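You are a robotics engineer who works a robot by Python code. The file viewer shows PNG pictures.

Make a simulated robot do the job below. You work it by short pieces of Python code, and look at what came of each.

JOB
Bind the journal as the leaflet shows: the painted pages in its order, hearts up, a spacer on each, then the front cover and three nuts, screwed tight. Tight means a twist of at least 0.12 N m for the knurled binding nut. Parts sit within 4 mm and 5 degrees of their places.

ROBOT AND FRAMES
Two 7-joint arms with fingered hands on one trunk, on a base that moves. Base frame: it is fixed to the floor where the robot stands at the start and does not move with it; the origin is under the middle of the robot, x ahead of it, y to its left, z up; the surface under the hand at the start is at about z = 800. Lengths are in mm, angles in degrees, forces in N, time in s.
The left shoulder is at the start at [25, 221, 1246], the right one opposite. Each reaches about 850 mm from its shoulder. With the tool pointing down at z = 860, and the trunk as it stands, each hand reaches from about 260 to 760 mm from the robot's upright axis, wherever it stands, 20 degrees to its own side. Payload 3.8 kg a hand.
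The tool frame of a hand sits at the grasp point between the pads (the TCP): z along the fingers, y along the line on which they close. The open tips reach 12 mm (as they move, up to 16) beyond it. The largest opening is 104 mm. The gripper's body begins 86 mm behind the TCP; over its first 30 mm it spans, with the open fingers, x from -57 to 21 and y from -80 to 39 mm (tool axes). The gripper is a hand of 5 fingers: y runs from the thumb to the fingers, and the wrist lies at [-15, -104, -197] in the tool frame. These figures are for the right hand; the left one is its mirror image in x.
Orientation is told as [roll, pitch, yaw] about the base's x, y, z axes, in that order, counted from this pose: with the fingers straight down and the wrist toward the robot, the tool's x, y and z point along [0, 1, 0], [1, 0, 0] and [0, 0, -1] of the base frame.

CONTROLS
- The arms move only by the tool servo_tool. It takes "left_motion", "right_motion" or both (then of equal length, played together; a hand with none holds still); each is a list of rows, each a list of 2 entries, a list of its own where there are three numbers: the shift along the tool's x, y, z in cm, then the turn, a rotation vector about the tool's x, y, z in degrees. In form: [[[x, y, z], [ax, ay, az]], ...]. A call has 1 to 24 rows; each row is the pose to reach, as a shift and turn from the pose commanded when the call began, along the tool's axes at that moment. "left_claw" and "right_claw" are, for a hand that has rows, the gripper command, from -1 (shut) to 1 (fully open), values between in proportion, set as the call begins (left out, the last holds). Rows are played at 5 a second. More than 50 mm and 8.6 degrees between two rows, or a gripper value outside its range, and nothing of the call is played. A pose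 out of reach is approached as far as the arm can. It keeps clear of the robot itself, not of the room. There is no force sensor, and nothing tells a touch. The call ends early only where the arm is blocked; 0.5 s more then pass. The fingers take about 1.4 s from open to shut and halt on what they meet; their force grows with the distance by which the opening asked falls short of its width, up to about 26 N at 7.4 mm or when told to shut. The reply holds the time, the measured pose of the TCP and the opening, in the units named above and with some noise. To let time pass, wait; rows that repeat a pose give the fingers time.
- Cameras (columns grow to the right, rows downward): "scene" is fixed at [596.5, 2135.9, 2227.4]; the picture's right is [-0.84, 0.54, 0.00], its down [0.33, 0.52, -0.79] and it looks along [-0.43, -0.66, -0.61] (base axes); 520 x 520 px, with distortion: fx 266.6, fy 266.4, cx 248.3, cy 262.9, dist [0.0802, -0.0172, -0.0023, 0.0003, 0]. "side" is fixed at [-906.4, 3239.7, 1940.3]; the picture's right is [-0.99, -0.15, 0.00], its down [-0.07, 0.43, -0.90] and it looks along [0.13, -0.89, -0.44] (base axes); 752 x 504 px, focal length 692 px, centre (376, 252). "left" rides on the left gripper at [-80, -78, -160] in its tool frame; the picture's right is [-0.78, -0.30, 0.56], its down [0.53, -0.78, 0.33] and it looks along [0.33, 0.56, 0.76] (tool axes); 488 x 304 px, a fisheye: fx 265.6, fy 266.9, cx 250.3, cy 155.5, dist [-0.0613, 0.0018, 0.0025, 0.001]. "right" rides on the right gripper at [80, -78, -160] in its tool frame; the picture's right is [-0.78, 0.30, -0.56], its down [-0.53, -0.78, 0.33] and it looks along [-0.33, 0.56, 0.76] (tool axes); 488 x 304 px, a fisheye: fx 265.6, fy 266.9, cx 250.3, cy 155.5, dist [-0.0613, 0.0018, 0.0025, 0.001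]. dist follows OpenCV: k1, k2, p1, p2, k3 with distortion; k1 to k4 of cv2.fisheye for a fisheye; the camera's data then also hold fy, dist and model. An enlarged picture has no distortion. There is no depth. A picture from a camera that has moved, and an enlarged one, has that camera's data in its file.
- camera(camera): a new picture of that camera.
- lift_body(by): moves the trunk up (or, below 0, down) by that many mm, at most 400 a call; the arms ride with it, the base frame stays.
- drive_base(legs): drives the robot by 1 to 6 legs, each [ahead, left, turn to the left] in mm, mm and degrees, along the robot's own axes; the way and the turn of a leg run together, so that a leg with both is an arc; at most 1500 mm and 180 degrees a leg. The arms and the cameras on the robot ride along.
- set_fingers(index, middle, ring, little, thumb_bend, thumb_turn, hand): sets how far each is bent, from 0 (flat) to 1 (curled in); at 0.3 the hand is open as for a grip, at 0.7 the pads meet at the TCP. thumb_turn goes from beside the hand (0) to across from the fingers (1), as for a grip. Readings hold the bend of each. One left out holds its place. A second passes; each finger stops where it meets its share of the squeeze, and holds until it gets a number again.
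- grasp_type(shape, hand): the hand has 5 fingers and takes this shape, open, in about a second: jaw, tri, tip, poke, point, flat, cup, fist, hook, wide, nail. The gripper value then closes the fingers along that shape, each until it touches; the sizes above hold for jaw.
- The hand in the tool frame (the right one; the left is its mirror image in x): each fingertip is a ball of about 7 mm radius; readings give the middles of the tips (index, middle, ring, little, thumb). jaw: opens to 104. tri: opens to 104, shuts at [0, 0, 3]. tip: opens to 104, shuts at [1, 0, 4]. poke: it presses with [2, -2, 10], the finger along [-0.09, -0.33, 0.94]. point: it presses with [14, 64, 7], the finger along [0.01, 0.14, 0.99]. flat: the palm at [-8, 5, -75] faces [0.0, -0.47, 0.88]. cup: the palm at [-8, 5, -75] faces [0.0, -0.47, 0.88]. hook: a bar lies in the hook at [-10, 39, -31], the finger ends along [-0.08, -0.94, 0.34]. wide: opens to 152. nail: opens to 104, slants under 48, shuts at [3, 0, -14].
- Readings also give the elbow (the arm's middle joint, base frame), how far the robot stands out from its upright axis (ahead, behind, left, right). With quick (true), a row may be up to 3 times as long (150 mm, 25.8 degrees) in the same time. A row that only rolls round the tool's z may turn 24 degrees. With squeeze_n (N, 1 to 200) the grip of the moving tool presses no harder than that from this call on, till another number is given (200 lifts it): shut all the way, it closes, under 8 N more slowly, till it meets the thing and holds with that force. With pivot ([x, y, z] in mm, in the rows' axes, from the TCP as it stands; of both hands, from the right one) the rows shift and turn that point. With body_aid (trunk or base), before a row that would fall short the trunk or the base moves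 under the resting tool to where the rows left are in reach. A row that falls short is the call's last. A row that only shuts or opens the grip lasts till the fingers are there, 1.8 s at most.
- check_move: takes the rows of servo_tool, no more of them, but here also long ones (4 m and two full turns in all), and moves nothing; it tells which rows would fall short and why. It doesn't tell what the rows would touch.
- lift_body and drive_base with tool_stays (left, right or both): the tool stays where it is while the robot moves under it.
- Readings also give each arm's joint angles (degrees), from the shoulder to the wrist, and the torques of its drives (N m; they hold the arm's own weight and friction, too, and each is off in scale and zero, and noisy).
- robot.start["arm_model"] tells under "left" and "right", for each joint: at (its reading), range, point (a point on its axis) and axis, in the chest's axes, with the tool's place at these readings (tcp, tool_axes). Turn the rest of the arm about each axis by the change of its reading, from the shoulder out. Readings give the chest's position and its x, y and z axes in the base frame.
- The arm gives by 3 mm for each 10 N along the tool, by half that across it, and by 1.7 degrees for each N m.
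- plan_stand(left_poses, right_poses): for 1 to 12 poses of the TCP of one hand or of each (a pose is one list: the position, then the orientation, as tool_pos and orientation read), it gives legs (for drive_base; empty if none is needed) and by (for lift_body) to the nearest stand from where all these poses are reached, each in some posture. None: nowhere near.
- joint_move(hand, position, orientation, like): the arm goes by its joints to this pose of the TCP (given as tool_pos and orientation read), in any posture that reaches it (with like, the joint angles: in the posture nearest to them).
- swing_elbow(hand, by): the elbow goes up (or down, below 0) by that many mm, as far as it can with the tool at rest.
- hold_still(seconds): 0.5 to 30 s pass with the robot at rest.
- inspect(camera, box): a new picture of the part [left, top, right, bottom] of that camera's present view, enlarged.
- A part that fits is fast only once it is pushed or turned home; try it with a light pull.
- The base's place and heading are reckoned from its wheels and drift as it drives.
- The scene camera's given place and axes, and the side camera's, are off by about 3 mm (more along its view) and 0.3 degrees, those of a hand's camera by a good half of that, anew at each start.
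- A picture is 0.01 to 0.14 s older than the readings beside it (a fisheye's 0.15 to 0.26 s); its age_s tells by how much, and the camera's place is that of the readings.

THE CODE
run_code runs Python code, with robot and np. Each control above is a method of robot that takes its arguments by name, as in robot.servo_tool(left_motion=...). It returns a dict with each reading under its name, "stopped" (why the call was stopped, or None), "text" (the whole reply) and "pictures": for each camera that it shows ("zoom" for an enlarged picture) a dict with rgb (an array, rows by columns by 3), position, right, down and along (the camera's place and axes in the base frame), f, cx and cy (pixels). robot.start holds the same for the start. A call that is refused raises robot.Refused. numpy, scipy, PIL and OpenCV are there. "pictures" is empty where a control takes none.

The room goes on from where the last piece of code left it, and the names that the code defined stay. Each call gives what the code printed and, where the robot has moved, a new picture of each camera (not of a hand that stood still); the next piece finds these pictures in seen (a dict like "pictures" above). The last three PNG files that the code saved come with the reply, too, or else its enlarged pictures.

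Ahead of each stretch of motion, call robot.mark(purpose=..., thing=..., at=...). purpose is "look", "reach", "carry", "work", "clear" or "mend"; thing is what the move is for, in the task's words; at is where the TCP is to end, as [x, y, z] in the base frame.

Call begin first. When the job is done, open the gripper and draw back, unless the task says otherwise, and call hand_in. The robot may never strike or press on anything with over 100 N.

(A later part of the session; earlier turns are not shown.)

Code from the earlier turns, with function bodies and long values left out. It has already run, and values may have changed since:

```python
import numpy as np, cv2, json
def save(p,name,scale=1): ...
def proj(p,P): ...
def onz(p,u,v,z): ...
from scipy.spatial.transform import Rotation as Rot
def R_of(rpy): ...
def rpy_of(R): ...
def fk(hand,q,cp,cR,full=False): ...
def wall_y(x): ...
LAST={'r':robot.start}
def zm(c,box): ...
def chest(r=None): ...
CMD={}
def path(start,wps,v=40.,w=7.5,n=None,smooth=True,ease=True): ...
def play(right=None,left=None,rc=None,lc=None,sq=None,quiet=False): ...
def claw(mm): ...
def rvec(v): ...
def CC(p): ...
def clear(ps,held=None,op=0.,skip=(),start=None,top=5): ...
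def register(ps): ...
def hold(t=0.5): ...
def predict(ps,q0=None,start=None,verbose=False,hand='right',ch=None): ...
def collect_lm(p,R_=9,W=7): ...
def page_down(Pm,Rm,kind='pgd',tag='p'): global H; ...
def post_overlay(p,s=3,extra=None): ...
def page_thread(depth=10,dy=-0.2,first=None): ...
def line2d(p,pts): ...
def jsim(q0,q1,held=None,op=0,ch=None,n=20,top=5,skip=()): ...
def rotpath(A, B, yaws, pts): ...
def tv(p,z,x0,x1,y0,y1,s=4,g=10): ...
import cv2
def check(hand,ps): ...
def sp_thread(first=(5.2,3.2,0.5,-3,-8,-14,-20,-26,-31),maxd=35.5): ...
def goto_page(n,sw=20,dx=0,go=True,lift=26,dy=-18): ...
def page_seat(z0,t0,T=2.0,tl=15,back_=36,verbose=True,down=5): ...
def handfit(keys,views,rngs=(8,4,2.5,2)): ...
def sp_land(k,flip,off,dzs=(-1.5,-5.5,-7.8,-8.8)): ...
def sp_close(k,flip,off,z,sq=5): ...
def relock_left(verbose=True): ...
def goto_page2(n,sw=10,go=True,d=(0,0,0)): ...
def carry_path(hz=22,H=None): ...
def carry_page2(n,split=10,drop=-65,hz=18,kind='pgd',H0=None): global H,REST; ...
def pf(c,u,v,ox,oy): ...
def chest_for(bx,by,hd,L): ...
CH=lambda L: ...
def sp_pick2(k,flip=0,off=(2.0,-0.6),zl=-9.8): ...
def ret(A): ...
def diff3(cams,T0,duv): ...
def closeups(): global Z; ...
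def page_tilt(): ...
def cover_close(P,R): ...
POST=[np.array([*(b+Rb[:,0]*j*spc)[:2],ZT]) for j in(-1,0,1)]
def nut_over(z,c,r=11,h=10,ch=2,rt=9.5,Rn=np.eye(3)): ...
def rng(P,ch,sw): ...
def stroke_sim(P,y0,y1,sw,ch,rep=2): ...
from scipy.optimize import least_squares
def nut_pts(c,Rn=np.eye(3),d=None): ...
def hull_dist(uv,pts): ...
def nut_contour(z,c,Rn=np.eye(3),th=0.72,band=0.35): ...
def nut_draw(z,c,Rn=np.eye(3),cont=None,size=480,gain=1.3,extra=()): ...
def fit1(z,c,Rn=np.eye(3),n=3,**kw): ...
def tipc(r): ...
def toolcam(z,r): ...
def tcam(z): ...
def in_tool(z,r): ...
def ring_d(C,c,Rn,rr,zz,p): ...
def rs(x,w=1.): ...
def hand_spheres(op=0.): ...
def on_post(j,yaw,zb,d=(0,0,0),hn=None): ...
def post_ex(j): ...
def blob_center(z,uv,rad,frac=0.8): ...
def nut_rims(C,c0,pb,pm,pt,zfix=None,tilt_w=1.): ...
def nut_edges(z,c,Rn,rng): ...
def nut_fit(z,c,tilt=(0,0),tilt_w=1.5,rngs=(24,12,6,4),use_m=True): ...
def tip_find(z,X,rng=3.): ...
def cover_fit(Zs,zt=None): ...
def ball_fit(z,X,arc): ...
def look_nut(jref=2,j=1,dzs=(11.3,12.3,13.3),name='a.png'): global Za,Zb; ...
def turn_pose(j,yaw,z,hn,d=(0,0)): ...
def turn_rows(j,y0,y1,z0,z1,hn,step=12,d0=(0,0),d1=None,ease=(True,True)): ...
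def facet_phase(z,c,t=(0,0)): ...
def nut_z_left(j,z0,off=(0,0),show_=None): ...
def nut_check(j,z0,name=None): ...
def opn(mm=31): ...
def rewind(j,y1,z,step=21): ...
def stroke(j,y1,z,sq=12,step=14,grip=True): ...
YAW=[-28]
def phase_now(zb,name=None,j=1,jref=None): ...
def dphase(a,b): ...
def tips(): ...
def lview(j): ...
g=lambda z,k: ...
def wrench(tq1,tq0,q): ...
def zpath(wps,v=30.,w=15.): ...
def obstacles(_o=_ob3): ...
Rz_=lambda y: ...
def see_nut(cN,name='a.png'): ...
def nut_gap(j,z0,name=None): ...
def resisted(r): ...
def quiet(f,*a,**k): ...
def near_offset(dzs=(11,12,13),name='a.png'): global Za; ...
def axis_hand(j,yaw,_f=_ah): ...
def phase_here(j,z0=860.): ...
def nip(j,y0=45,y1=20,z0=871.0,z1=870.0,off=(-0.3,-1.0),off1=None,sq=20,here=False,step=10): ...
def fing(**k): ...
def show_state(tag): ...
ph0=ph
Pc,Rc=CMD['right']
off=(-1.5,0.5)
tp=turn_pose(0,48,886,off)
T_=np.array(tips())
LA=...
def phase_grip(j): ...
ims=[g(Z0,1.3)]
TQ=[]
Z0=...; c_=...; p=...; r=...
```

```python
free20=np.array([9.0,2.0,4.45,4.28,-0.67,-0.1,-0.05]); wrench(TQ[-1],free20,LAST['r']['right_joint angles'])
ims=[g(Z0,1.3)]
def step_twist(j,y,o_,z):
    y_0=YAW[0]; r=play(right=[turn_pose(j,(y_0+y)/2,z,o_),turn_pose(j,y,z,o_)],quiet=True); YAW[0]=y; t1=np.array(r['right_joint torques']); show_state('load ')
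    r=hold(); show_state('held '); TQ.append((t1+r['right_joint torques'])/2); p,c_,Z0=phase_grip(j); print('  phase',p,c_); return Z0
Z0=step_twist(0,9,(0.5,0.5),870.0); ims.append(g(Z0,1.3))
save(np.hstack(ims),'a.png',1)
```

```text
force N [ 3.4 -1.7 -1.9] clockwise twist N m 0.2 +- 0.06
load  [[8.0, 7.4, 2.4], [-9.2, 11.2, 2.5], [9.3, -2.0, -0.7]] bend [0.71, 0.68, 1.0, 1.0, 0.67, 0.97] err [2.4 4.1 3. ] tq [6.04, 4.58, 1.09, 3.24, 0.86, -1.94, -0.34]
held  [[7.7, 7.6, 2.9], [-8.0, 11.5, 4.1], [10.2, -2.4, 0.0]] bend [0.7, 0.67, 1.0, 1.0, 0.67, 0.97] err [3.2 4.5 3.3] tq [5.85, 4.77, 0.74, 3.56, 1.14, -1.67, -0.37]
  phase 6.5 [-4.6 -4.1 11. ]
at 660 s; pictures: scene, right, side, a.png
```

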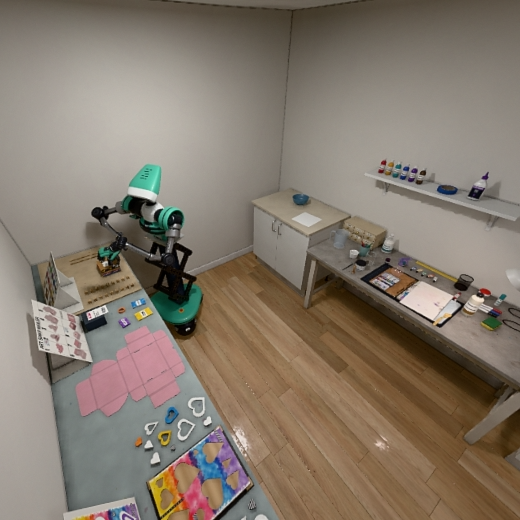

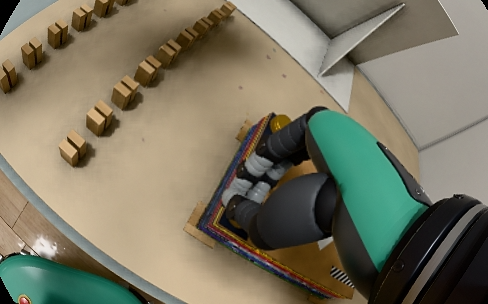

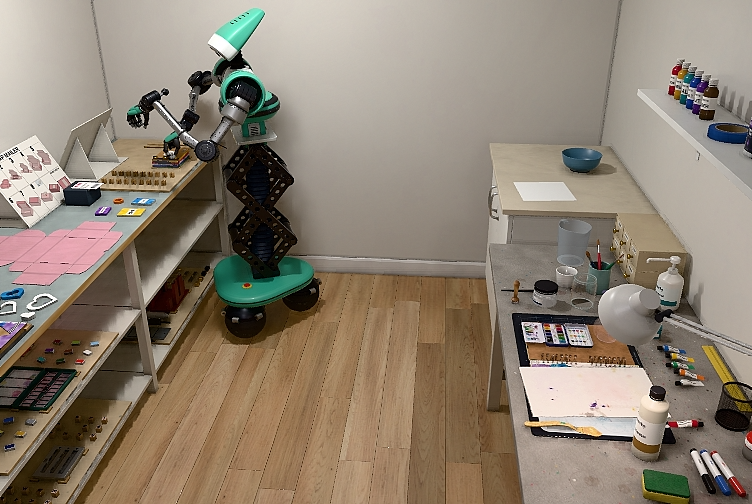

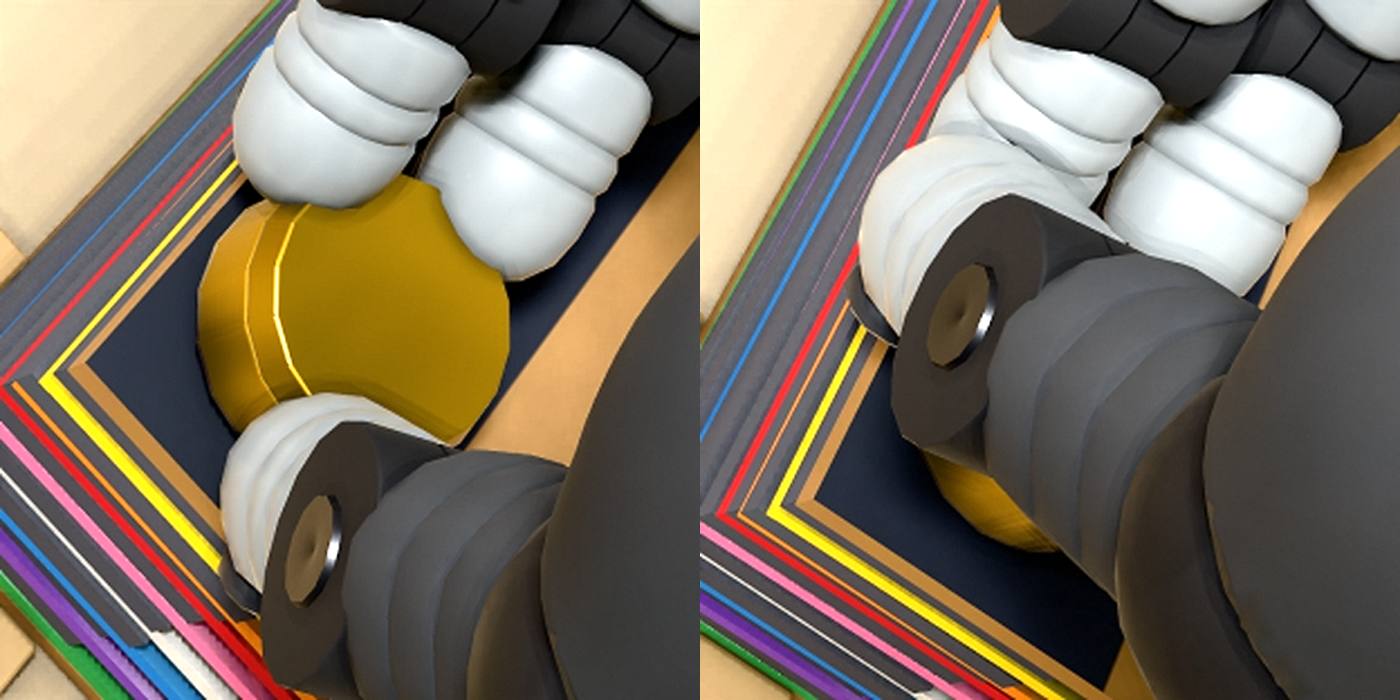

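```python
robot.mark(purpose='mend',thing='binding nut',at=[*map(float,CMD['right'][0]+[0,0,22])])
Pc,Rc=CMD['right']
r=play(right=[(Pc+[0,0,8],Rc),(Pc+[0,0,16],Rc),(Pc+[0,0,22],Rc)],quiet=True); show_state('up   ')
TIPM=np.array([-0.9,56.5])
def top_pose(j,yaw,z,d=(0,0),tilt=(0,0)):
    """fingertip midpoint of the open hand over post j, TCP-level height z"""
    R=R_of([0,0,yaw])@rvec([tilt[0],tilt[1],0]); m=np.array([*TIPM,4.2])
    return np.array([*(axis_hand(j,yaw)+d),z-4.2])-R@m,R
for y0 in (160,145,130):
    ps=path(CMD['right'],[top_pose(0,y0,896)],v=20,w=8.3); print(y0,len(ps)); o=predict(ps); clear(ps[3:],op=98,start=ps[2]); predict([top_pose(0,y,872) for y in np.arange(y0,y0-46,-7.5)],o['q'],ps[-1])
    clear([top_pose(0,y,879) for y in np.arange(y0,y0-46,-7.5)],op=98,start=top_pose(0,y0,879),skip=('post-1',))
LA2=lview(0); save(np.hstack([g(LA,1.8),g(LA2,1.8)]),'a.png',1)
```

```text
up    [[9.5, 11.7, 4.3], [-8.7, 11.5, 4.0], [0.0, -13.3, 2.9]] bend [0.66, 0.66, 0.95, 0.96, 0.67, 1.0] err [ 0.2 -1.  -0.3] tq [9.86, 1.3, 4.37, 4.06, -0.57, -0.28, -0.06]
160 20
predict: margin 5 (joint 4, row 2) wall 114 elbow z min 1177 max step 19 end [  84   54 -103   91  122  -78 -107] [ 571 -171 1207]
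clear: hand-nut1 12@0.2, hand-post-1 17@15.0, hand-post0 19@0.2, hand-stack 21@0.2, hand-spine 21@0.2
predict: margin 32 (joint 4, row 7) wall 123 elbow z min 1198 max step 8 end [  81   76 -107  112  115  -46  -73] [ 509 -261 1214]
clear: hand-stack 8@0.2, hand-spine 8@0.2, hand-nut2 27@0.2, hand-nut1 27@7.0, hand-post0 34@7.0
145 18
predict: margin 5 (joint 4, row 2) wall 110 elbow z min 1177 max step 20 end [  84   62 -103   98  122  -69  -96] [ 552 -206 1211]
clear: hand-nut1 12@0.2, hand-post-1 17@13.0, hand-post0 18@0.2, hand-stack 21@0.2, hand-spine 21@0.2
predict: margin 23 (joint 4, row 7) wall 103 elbow z min 1202 max step 11 end [  81   82 -110  121  103  -36  -53] [ 485 -282 1219]
clear: hand-stack 8@0.2, hand-spine 8@0.2, hand-nut1 26@7.0, hand-post0 34@7.0, hand-nut2 52@0.2
130 16
predict: margin 5 (joint 4, row 2) wall 104 elbow z min 1177 max step 20 end [  84   70 -104  106  120  -59  -85] [ 529 -239 1215]
clear: hand-nut1 11@0.2, hand-post0 17@0.2, hand-post-1 18@11.2, hand-stack 21@0.2, hand-spine 21@0.2
predict: margin 15 (joint 4, row 7) wall 91 elbow z min 1208 max step 17 end [  80   86 -112  129   81  -29  -23] [ 466 -296 1222]
clear: hand-stack 8@0.2, hand-spine 8@0.2, hand-nut1 26@5.0, hand-post0 34@5.0, hand-board 53@0.2
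at 662 s; pictures: scene, right, side, a.png
```

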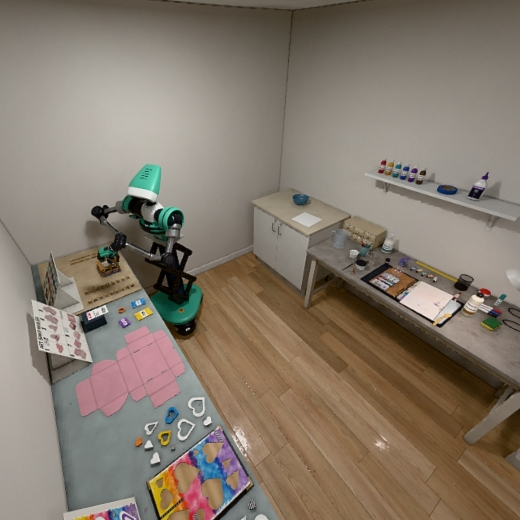

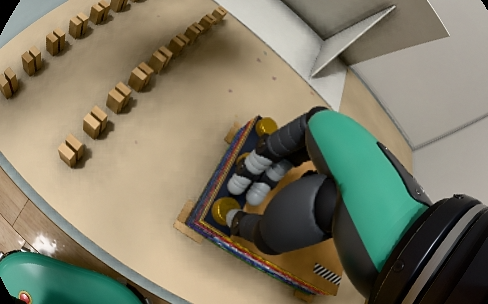

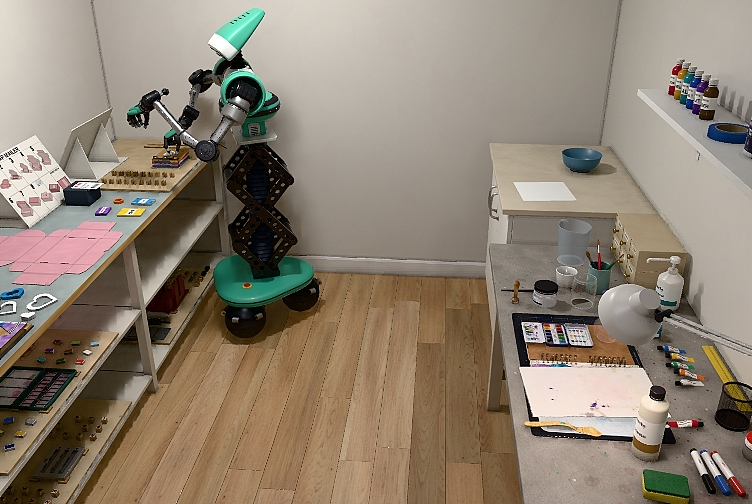

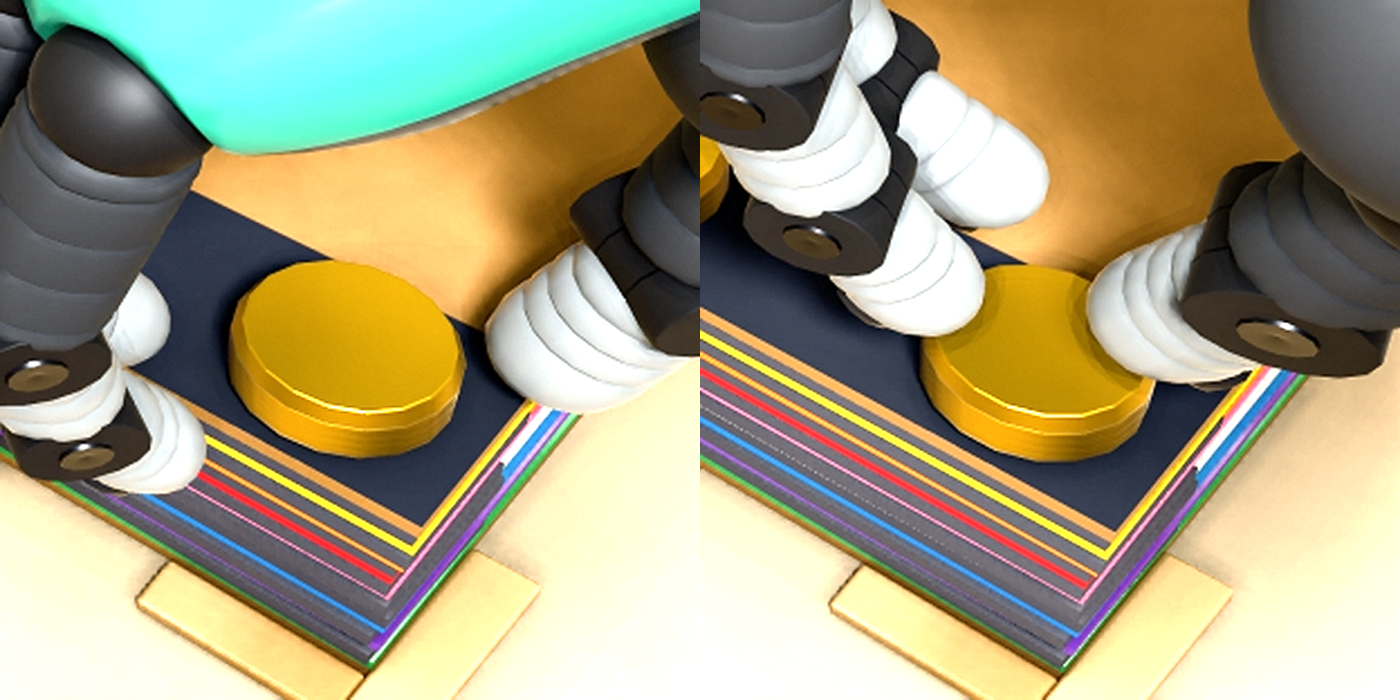

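```python
tp=top_pose(0,165,889); 
ps=path(CMD['right'],[((CMD['right'][0]+tp[0])/2+[0,0,6],Rz_(87)),top_pose(0,165,894),tp],v=20,w=8.3); o=predict(ps); clear(ps,op=98)
robot.mark(purpose='reach',thing='binding nut',at=[*map(float,top_pose(0,165,881)[0])])
if o['m']>3 and o['w']>105:
    r=play(right=ps,rc=1.0); YAW[0]=165; r=hold(); show_state('hover')
    Zr=zm('right',[220,105,300,185]); register([Zr]); LA=lview(0)
    Pm=np.array(r['right_tool_pos']); Rm=R_of(r['right_orientation']); Pcam=Zr['position']-Rm@[80,-78,-160]
    save(np.hstack([nut_draw(Zr,[*axis_hand(0,165),860],size=800),cv2.resize(g(LA,1.8),(800,800))]),'a.png',1)
```

```text
predict: margin 5 (joint 4, row 2) wall 115 elbow z min 1177 max step 19 end [  84   51 -103   89  121  -80 -111] [ 576 -157 1203]
clear: hand-nut1 11@0.2, hand-post-1 11@21.0, hand-post0 14@0.2, hand-stack 18@21.0, hand-spine 18@21.0
t=666.3 stopped=None
 right: pos [630.3, 117.5, 888.1] rpy [-0.4, -0.2, 165.0] open 97.7 q [83.2, 51.5, -102.7, 88.6, 121.1, -80.0, -111.1] el [575.1, -154.6, 1205.4] wall 226
   err [-0.88  0.16 -0.9 ] rot [ 0.44  0.09 -0.  ] tq [14.27, 1.27, 5.67, 2.26, 0.74, -0.25, 0.05]
 chest [175.4, 130.4, 1246.6]
hover [[8.7, 59.4, 2.5], [-9.7, 59.1, 3.7], [0.5, -60.6, 1.5]] bend [0.3, 0.3, 0.95, 0.96, 0.33, 0.97] err [-0.5  0.3 -1.2] tq [14.29, 0.96, 6.09, 2.04, 0.82, -0.35, -0.01]
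at 667 s; pictures: scene, right, side, a.png
```

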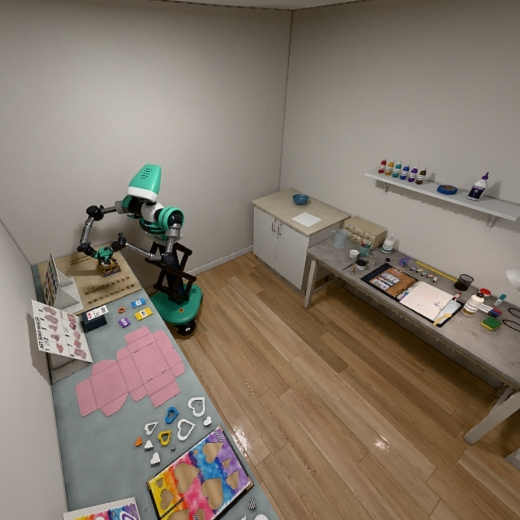

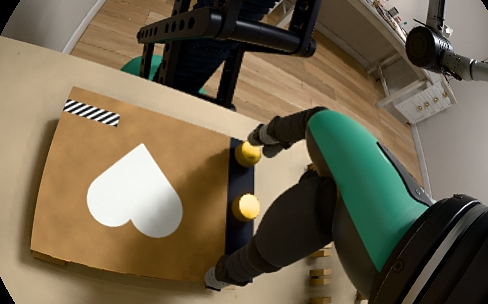

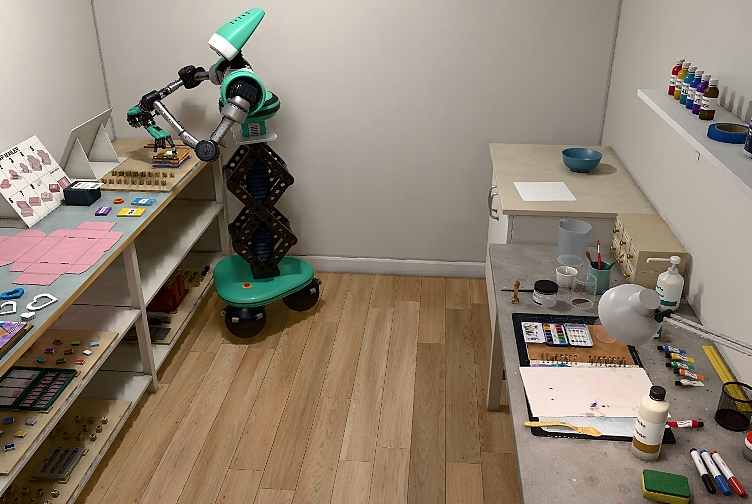

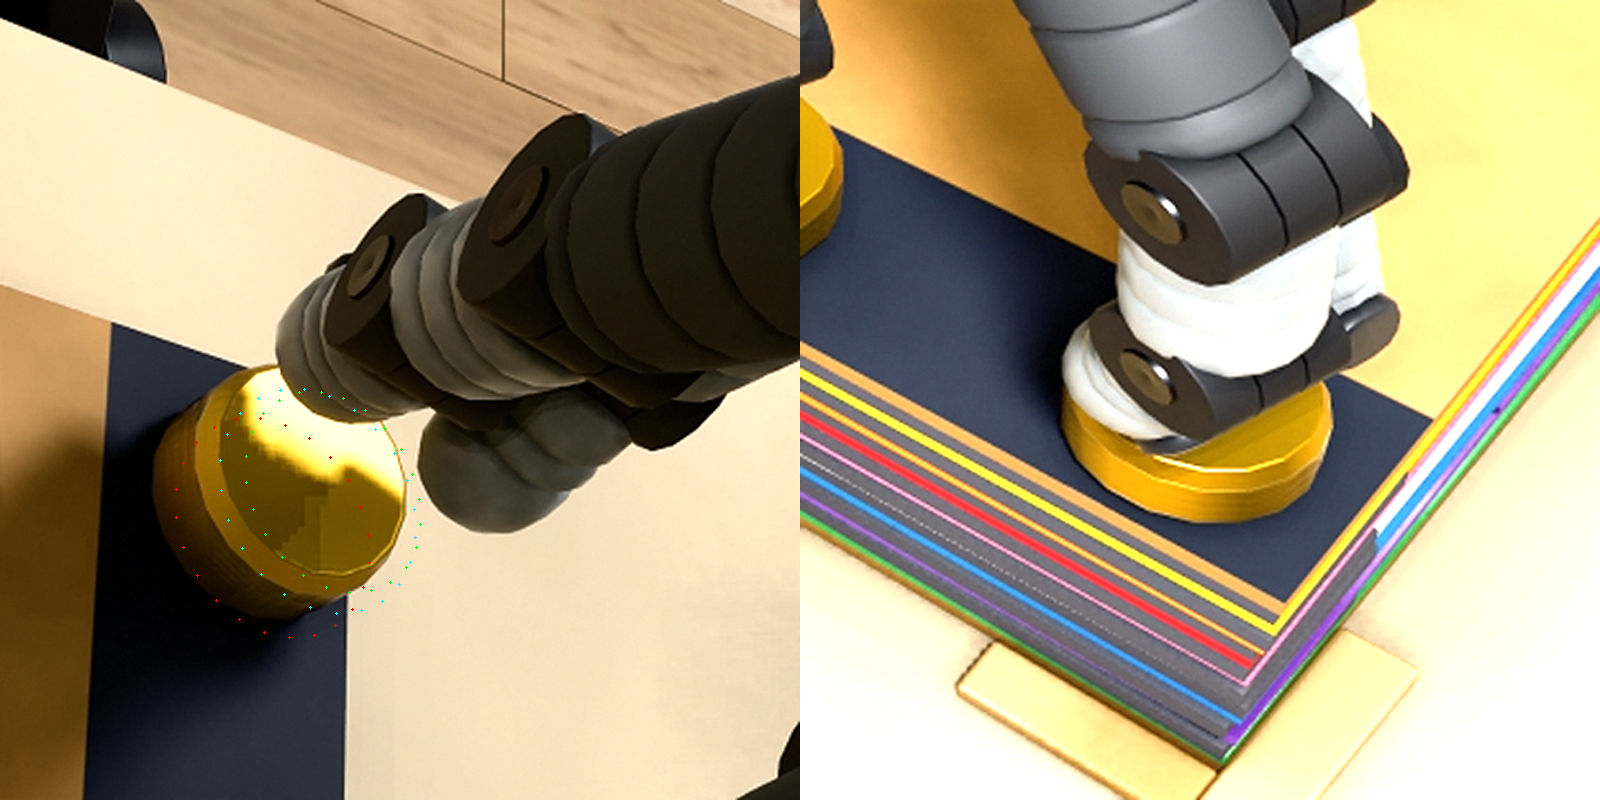

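```python
def top_offset(j,name='a.png'):
    r=LAST['r']; Zr=zm('right',[225,115,295,185]); register([Zr]); Rm=R_of(r['right_orientation']); Pcam=Zr['position']-Rm@[80,-78,-160]; Pm=np.array(r['right_tool_pos'])
    T=np.array(r['right_fingertips'])[:2]@Rm.T+Pcam; C=CC(Zr); zc=860+(Pcam[2]-Pm[2])/2
    o,rb=ball_fit(Zr,T[1],(30,230)); M=C['_M']; d=(T[1]-C['position']); d/=np.linalg.norm(d); ex=M[:,0]-d*(d@M[:,0]); ey=M[:,1]-d*(d@M[:,1]); sh=o[0]*ex/np.linalg.norm(ex)+o[1]*ey/np.linalg.norm(ey)
    T=T+sh; best=None
    for dx,dy in((0,0),(-2,-1),(-1,-2.5)):
        q=nut_fit(Zr,[*(T.mean(0)[:2]+[dx,dy]),zc],rngs=(48,36,24,12,6,4))
        if best is None or q[3]>best[3]: best=q
    c,t,E,n=best; print('ball shift',o.round(1),round(rb,1),'tips',T.round(1).tolist(),'nut',c,n,len(E)); e=c[:2]-T.mean(0)[:2]; print('nut - tip middle',e,'gap',T[:,2]-7-(c[2]+10))
    im=nut_draw(Zr,c,rvec([*t,0]),size=800,gain=1.6)
    for X in T:
        u,v=np.asarray(proj(C,X))[0]*800/488; cv2.circle(im,(int(u),int(v)),int(7*Zr['f']/np.linalg.norm(X-C['position'])*800/488),(255,0,0),1)
    save(im,name,1); return e
e=top_offset(0); print('by readings',axis_hand(0,165)-(np.array(r['right_fingertips'])[:2].mean(0)@R_of(r['right_orientation']).T+r['right_tool_pos'])[:2])
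```

```text
ball shift [-2.4 -1.1] 6.7 tips [[571.0, 122.9, 884.5], [576.1, 140.6, 883.4]] nut [571.82 134.46 860.1 ] 39 50
nut - tip middle [-1.72  2.68] gap [7.44 6.34]
by readings [ 3.22 -0.7 ]
at 669 s; pictures: a.png
```

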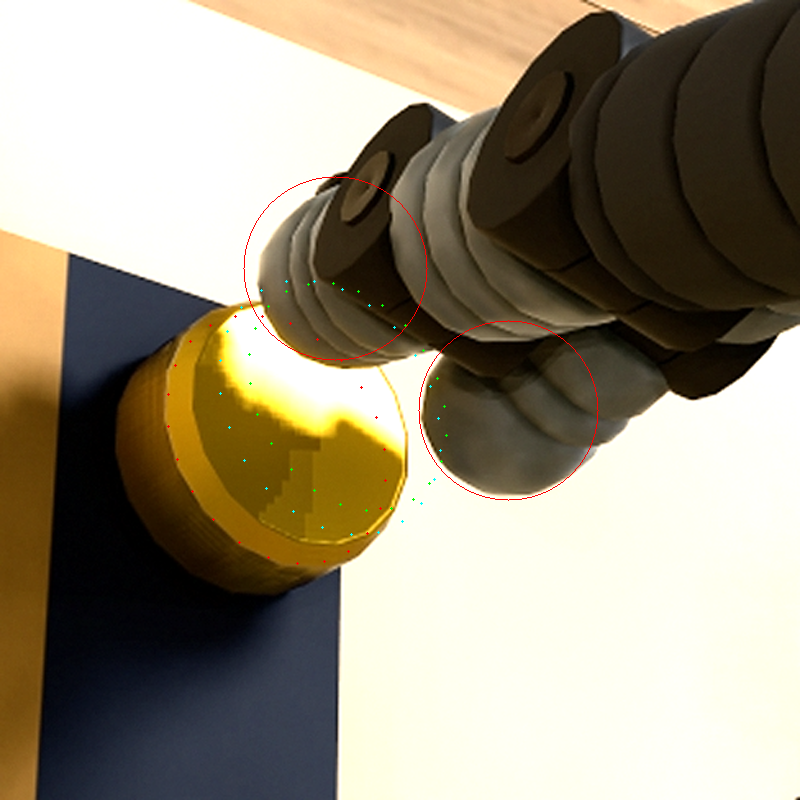

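```python
def top_offset(j,guess_px=None,name='a.png'):
    r=LAST['r']; Zr=zm('right',[225,115,295,185]); register([Zr]); Rm=R_of(r['right_orientation']); Pcam=Zr['position']-Rm@[80,-78,-160]; Pm=np.array(r['right_tool_pos'])
    T=np.array(r['right_fingertips'])[:2]@Rm.T+Pcam; C=CC(Zr); zc=860+(Pcam[2]-Pm[2])/2
    o,rb=ball_fit(Zr,T[1],(30,230)); M=C['_M']; d=(T[1]-C['position']); d/=np.linalg.norm(d); ex=M[:,0]-d*(d@M[:,0]); ey=M[:,1]-d*(d@M[:,1]); sh=o[0]*ex/np.linalg.norm(ex)+o[1]*ey/np.linalg.norm(ey)
    T=T+sh; 
    c0=np.asarray(onz(C,guess_px[0]*488/800,guess_px[1]*488/800,zc+10)).ravel()-[0,0,10] if guess_px else np.array([*(axis_hand(j,YAW[0])+(Pcam-Pm+sh)[:2]),zc])
    c,t,E,n=nut_fit(Zr,c0,rngs=(12,8,6,4) if guess_px else (24,12,6,4),tilt_w=10)
    print('ball shift',o.round(1),round(rb,1),'tips',T.round(1).tolist(),'guess',c0,'nut',c,n,len(E)); e=c[:2]-T.mean(0)[:2]; print('nut - tip middle',e,'gap',T[:,2]-7-(c[2]+10))
    im=nut_draw(Zr,c,rvec([*t,0]),size=800,gain=1.6)
    for X in T:
        u,v=np.asarray(proj(C,X))[0]*800/488; cv2.circle(im,(int(u),int(v)),int(7*Zr['f']/np.linalg.norm(X-C['position'])*800/488),(255,0,0),1)
    save(im,name,1); return e
e=top_offset(0,(299,423))
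# cross-check in the fixed left view
z=lview(0); register([z]); Pm=np.array(r['right_tool_pos']); Rm=R_of(r['right_orientation']); c,t,E,n=nut_fit(z,[*(POST[0][:2]+[.6,.6]),860.],rngs=(24,12,6,4),tilt_w=10); print('left nut',c-[*POST[0][:2],860],n,len(E))
```

```text
ball shift [-2.4 -1.1] 6.7 tips [[571.0, 122.9, 884.5], [576.1, 140.6, 883.4]] guess [575.96 129.97 860.1 ] nut [575.73 130.35 860.1 ] 57 84
nut - tip middle [ 2.19 -1.43] gap [7.44 6.34]
left nut [-0.46 -0.38  0.  ] 64 80
at 673 s; pictures: a.png
```

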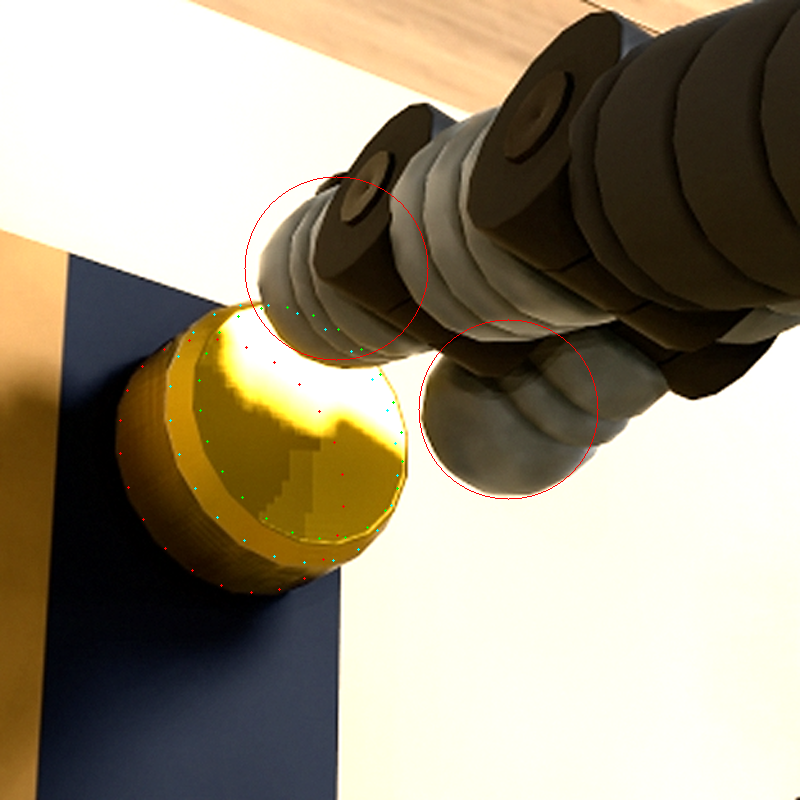

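```python
import inspect
TIPM=np.array([-0.5,59.2])
def wrench2(tq1,tq0,q,pt=(-0.5,59.2,11),pr=True):
    P_,R_,pts_,ax_=fk('right',np.array(q,float),*chest(),True); p=P_+R_@np.array(pt,float)
    J=np.hstack([np.cross(ax_,p-pts_)/1000,ax_]); sg=np.array([.7,.7,.5,.5,.2,.2,.04]); d=np.array(tq1)-np.array(tq0)
    A=np.vstack([J/sg[:,None],np.diag([0,0,0,1/.1,1/.1,0])]); w=np.linalg.lstsq(A,np.r_[d/sg,np.zeros(6)],rcond=None)[0]; sd=np.sqrt(np.diag(np.linalg.inv(A.T@A)))
    if pr: print('force by hand N',w[:3].round(1),'+-',sd[:3].round(1),'moments',w[3:5].round(2),'clockwise twist N m',round(-w[5],3),'+-',round(sd[5],2))
    return w
r=LAST['r']; TQF=np.array(r['right_joint torques']); print(TQF, r['right_fingertips'], r['right_bend'], r['right_tool_pos'], CMD['right'][0])
DD=np.array([-0.3,-0.9])
ps=path(CMD['right'],[top_pose(0,165,884,DD),top_pose(0,165,879,DD)],v=4,n=3)
predict(ps)
robot.mark(purpose='reach',thing='near binding nut',at=[float(x) for x in ps[-1][0]])
r=play(right=ps); print(r['right_fingertips'], r['right_bend'])
wrench2(r['right_joint torques'],TQF,r['right_joint angles'])
Zr=zm('right',[225,115,295,185]); LB=lview(0)
save(np.hstack([g(Zr,1.6),g(LB,1.3)]),'a.png',1)
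```

```text
[14.29  0.96  6.09  2.04  0.82 -0.35 -0.01] [[8.7, 59.4, 2.5], [-9.7, 59.1, 3.7], [-25.2, -7.4, -55.0], [-36.7, -7.7, -61.9], [0.5, -60.6, 1.5]] [0.3, 0.3, 0.95, 0.96, 0.33, 0.97] [630.7, 117.6, 887.8] [631.18 117.34 889.  ]
predict: margin 35 (joint 6, row 1) wall 225 elbow z min 1200 max step 1 end [  82   51 -103   87  121  -79 -112] [ 577 -154 1200]
t=673.9 stopped=None
 right: pos [633.1, 116.4, 881.3] rpy [-0.3, -0.5, 165.0] open 97.6 q [83.7, 50.7, -104.8, 86.9, 122.4, -79.1, -112.9] el [579.1, -154.3, 1206.2] wall 226
   err [-0.5   0.27  2.3 ] rot [ 0.42  0.41 -0.  ] tq [12.13, 0.11, 4.81, 1.5, 0.42, -0.11, -0.1]
 chest [174.9, 130.4, 1246.4]
[[8.7, 59.4, 2.5], [-9.7, 59.1, 3.7], [-25.2, -7.4, -55.0], [-36.7, -7.7, -61.9], [0.5, -60.6, 1.5]] [0.3, 0.3, 0.95, 0.96, 0.33, 0.97]
force by hand N [-0.9  0.5 -4.7] +- [0.8 0.8 1.1] moments [0.   0.02] clockwise twist N m -0.075 +- 0.09
at 674 s; pictures: scene, right, side, a.png
```

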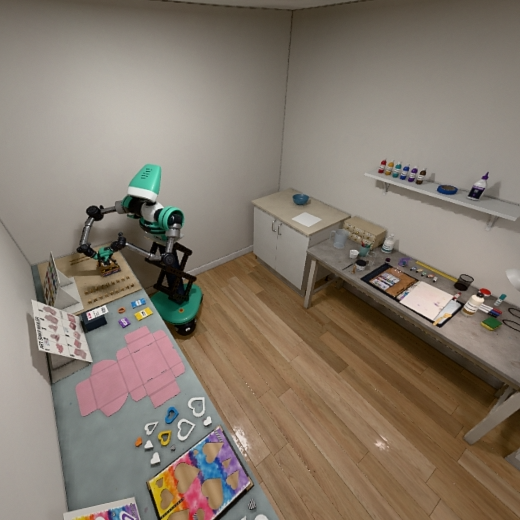

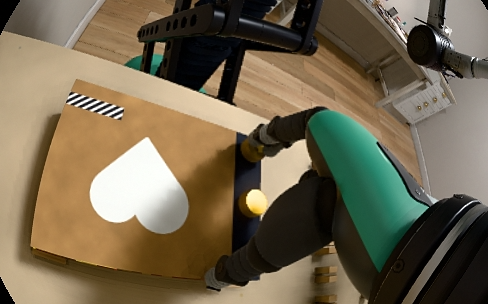

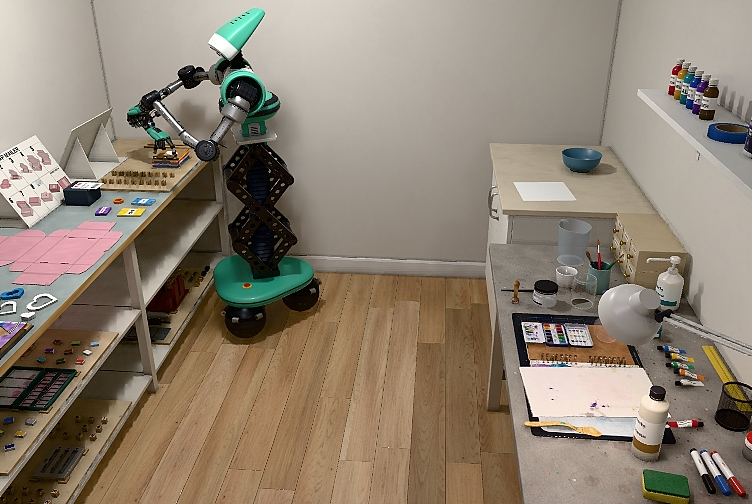

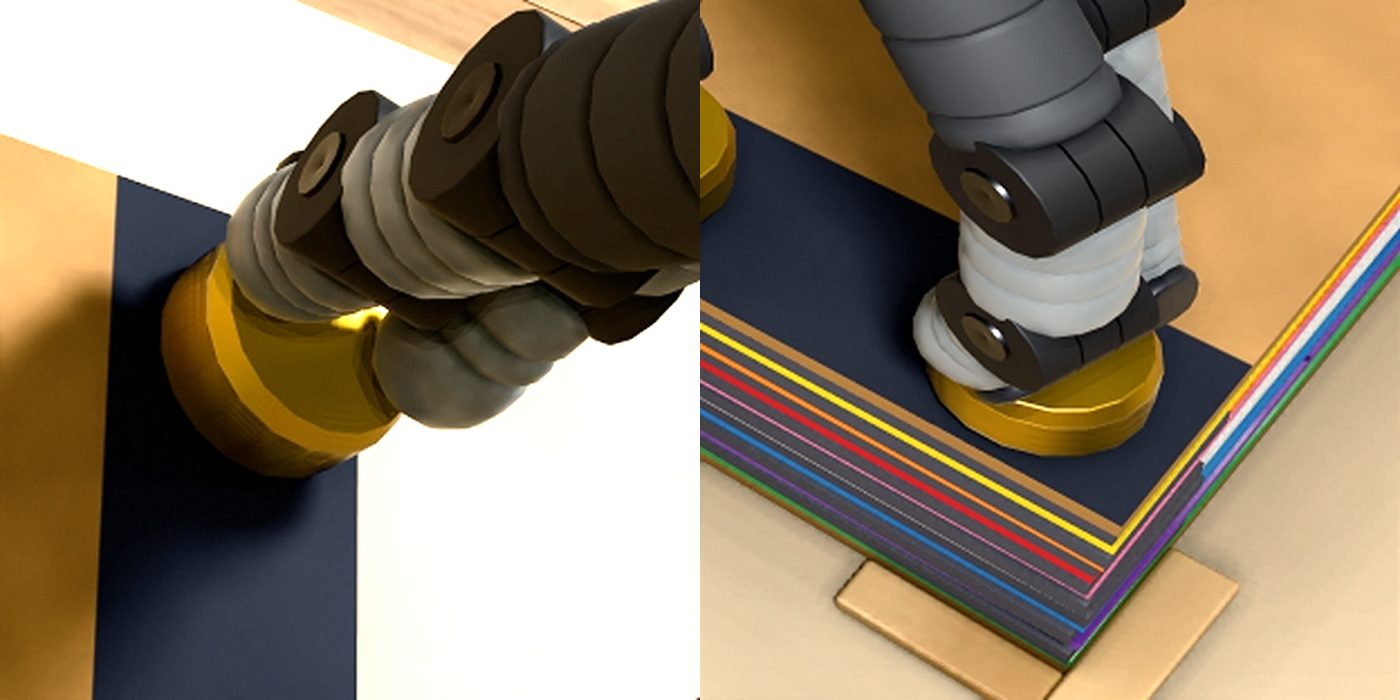

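```python
e=top_offset(0,(352,380))
```

```text
ball shift [-1.3 -1.9] 6.9 tips [[572.5, 121.2, 879.1], [577.5, 138.9, 877.9]] guess [576.32 128.97 859.95] nut [577.61 129.46 859.95] 12 20
nut - tip middle [ 2.62 -0.59] gap [2.1  0.99]
at 676 s; pictures: a.png
```

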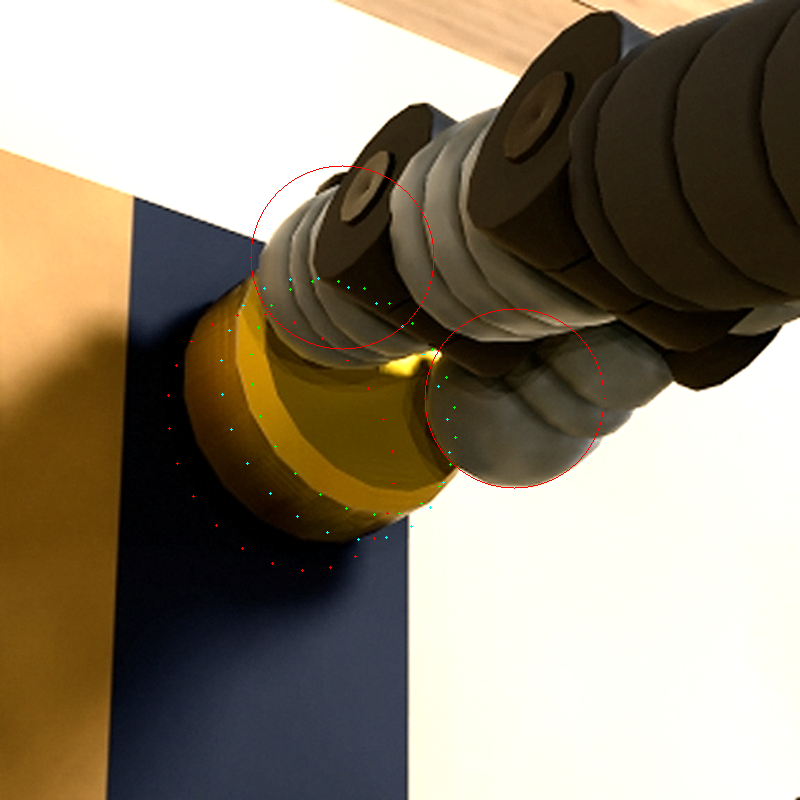

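```python
def top_manual(top,cham,bot=(),name='a.png',shift=None):
    r=LAST['r']; Zr=zm('right',[225,115,295,185]); register([Zr]); Rm=R_of(r['right_orientation']); Pcam=Zr['position']-Rm@[80,-78,-160]; Pm=np.array(r['right_tool_pos'])
    T=np.array(r['right_fingertips'])[:2]@Rm.T+Pcam; C=CC(Zr)
    o,rb=ball_fit(Zr,T[1],(30,230)); M=C['_M']; d=(T[1]-C['position']); d/=np.linalg.norm(d); ex=M[:,0]-d*(d@M[:,0]); ey=M[:,1]-d*(d@M[:,1]); sh=o[0]*ex/np.linalg.norm(ex)+o[1]*ey/np.linalg.norm(ey)
    T=T+sh
    for zc in (T[1][2]-17, T[1][2]-16.3):
        def rs(x):
            cc=np.array([x[0],x[1],zc]); return np.concatenate([ring_d(C,cc,np.eye(3),rr,zz,np.array(p,float)*488/800) for p,(rr,zz) in zip((bot,cham,top),((11.1,0),(11.1,6.9),(10.2,10))) if len(p)])
        s=least_squares(rs,T.mean(0)[:2]); c=np.array([*s.x,zc]); e=c[:2]-T.mean(0)[:2]
        print('nut',c,'rms',np.sqrt(np.mean(s.fun**2)).round(2),'nut - tip middle',e,'tips radius',np.linalg.norm(T[:,:2]-c[:2],axis=1))
    im=nut_draw(Zr,c,size=800,gain=1.6)
    for X in T:
        u,v=np.asarray(proj(C,X))[0]*800/488; cv2.circle(im,(int(u),int(v)),int(7*Zr['f']/np.linalg.norm(X-C['position'])*800/488),(255,0,0),1)
        u,v=np.asarray(proj(C,X-[0,0,7]))[0]*800/488; cv2.circle(im,(int(u),int(v)),3,(255,0,255),-1)
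    save(im,name,1); return e
e=top_manual([(268,350),(272,390),(283,420),(305,452),(335,475),(370,488),(405,492),(435,483)],[(236,350),(240,390),(252,430),(278,467),(312,497),(352,512),(392,516),(425,505)],[(185,370),(187,405),(203,450),(232,495),(275,528),(320,541)])
```

```text
nut [575.38 130.18 860.95] rms 1.72 nut - tip middle [0.39 0.13] tips radius [9.44 8.98]
nut [575.79 129.74 861.65] rms 1.79 nut - tip middle [ 0.8  -0.31] tips radius [9.17 9.32]
at 676 s; pictures: a.png
```

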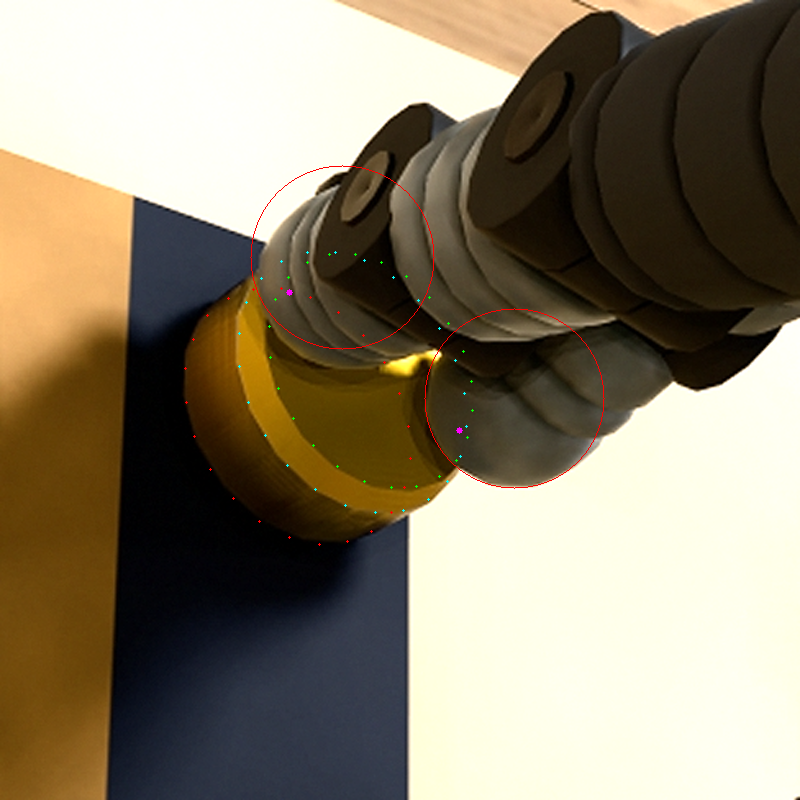

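```python
def pstate():
    r=LAST['r']; P,R=CMD['right']; Rm=R_of(r['right_orientation']); T=np.array(r['right_fingertips'])[:2]@Rm.T+r['right_tool_pos']
    print('t',r['time'],'tips base',T.round(1).tolist(),'mid',T.mean(0).round(1),'err',(r['right_tool_pos']-P).round(1),'rot',Rot.from_matrix(Rm@R.T).as_rotvec(degrees=True).round(2))
    print('   tool tips',r['right_fingertips'][:2],r['right_fingertips'][4],'bend',r['right_bend'],'tq',r['right_joint torques'],'wall',round(r['right_elbow'][1]-wall_y(r['right_elbow'][0])))
    return wrench2(r['right_joint torques'],TQF,r['right_joint angles'])
pstate()
ps=path(CMD['right'],[top_pose(0,165,874,DD)],v=3,n=2)
robot.mark(purpose='work',thing='near binding nut',at=[float(x) for x in ps[-1][0]])
r=play(right=ps,quiet=True); pstate()
Zr=zm('right',[225,115,295,185]); LB=lview(0)
save(np.hstack([g(Zr,1.6),g(LB,1.3)]),'a.png',1)
```

```text
t 673.9 tips base [[573.5, 123.4, 879.3], [578.5, 141.1, 878.2]] mid [576.  132.2 878.7] err [-0.5  0.3  2.3] rot [ 0.42  0.41 -0.  ]
   tool tips [[8.7, 59.4, 2.5], [-9.7, 59.1, 3.7]] [0.5, -60.6, 1.5] bend [0.3, 0.3, 0.95, 0.96, 0.33, 0.97] tq [12.13, 0.11, 4.81, 1.5, 0.42, -0.11, -0.1] wall 226
force by hand N [-0.9  0.5 -4.7] +- [0.8 0.8 1.1] moments [0.   0.02] clockwise twist N m -0.075 +- 0.09
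t 676.4 tips base [[573.7, 123.1, 879.6], [578.7, 140.8, 878.5]] mid [576.2 132.  879. ] err [-0.2  0.1  7. ] rot [0.77 0.93 0.1 ]
   tool tips [[8.7, 59.4, 2.5], [-9.7, 59.1, 3.7]] [0.5, -60.6, 1.5] bend [0.3, 0.3, 0.95, 0.96, 0.33, 0.97] tq [9.04, 0.42, 2.56, 1.48, -0.61, 0.43, -0.14] wall 226
force by hand N [ -1.9   0.6 -12.6] +- [0.8 0.8 1. ] moments [0.01 0.02] clockwise twist N m -0.038 +- 0.09
at 676 s; pictures: scene, right, side, a.png
```

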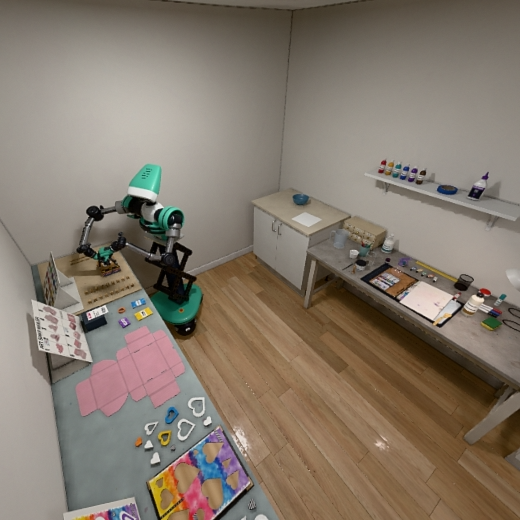

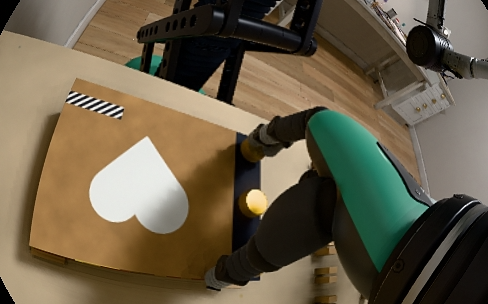

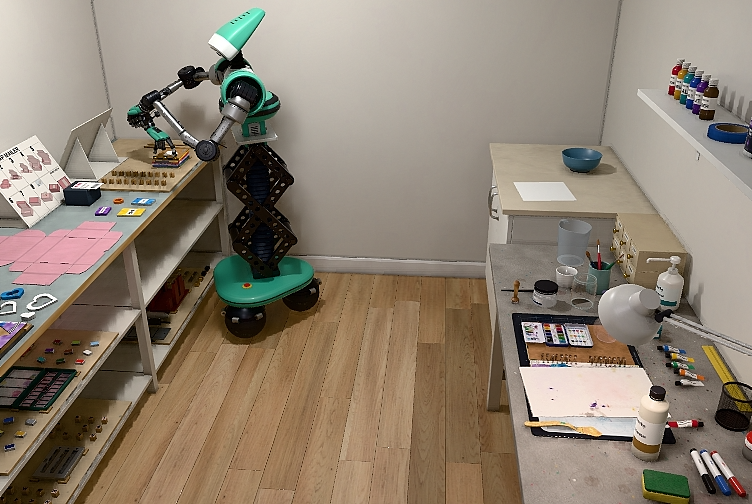

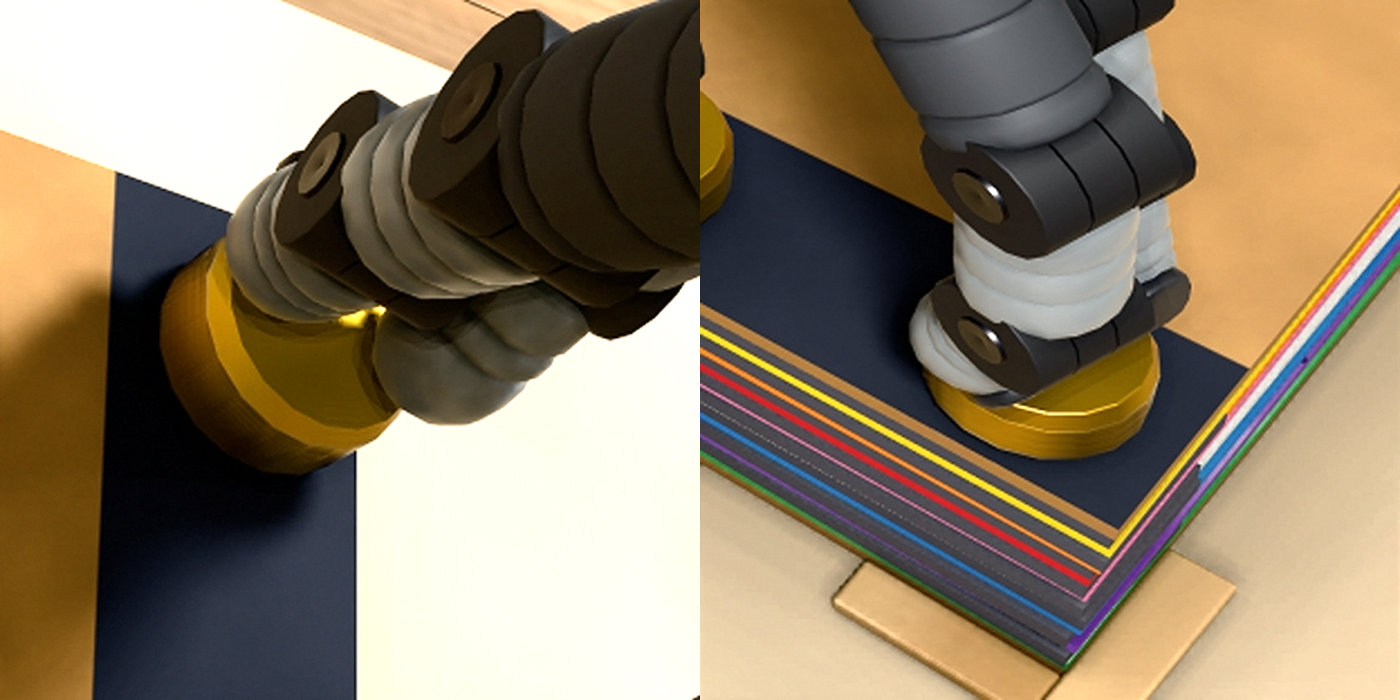

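```python
TL=(0.8,-1.8)
ps=path(CMD['right'],[top_pose(0,165,865,DD,TL)],v=3,n=3)
r=play(right=ps,quiet=True); pstate()
Zr=zm('right',[225,115,295,185]); LB=lview(0)
save(np.hstack([g(Zr,1.6),g(LB,1.3)]),'a.png',1)
```

```text
t 677.4 tips base [[574.1, 124.8, 877.2], [578.6, 140.7, 878.6]] mid [576.4 132.7 877.9] err [ 0.3  2.  12.1] rot [1.42 2.62 0.3 ]
   tool tips [[8.7, 59.4, 2.5], [-7.9, 59.1, 1.8]] [0.5, -60.6, 1.5] bend [0.3, 0.3, 0.95, 0.96, 0.3, 0.97] tq [3.61, -1.49, -1.16, 1.25, -1.94, 1.58, -0.2] wall 226
force by hand N [ -4.8   3.4 -26.7] +- [0.8 0.8 1. ] moments [0.   0.03] clockwise twist N m -0.015 +- 0.09
at 677 s; pictures: scene, side, a.png
```

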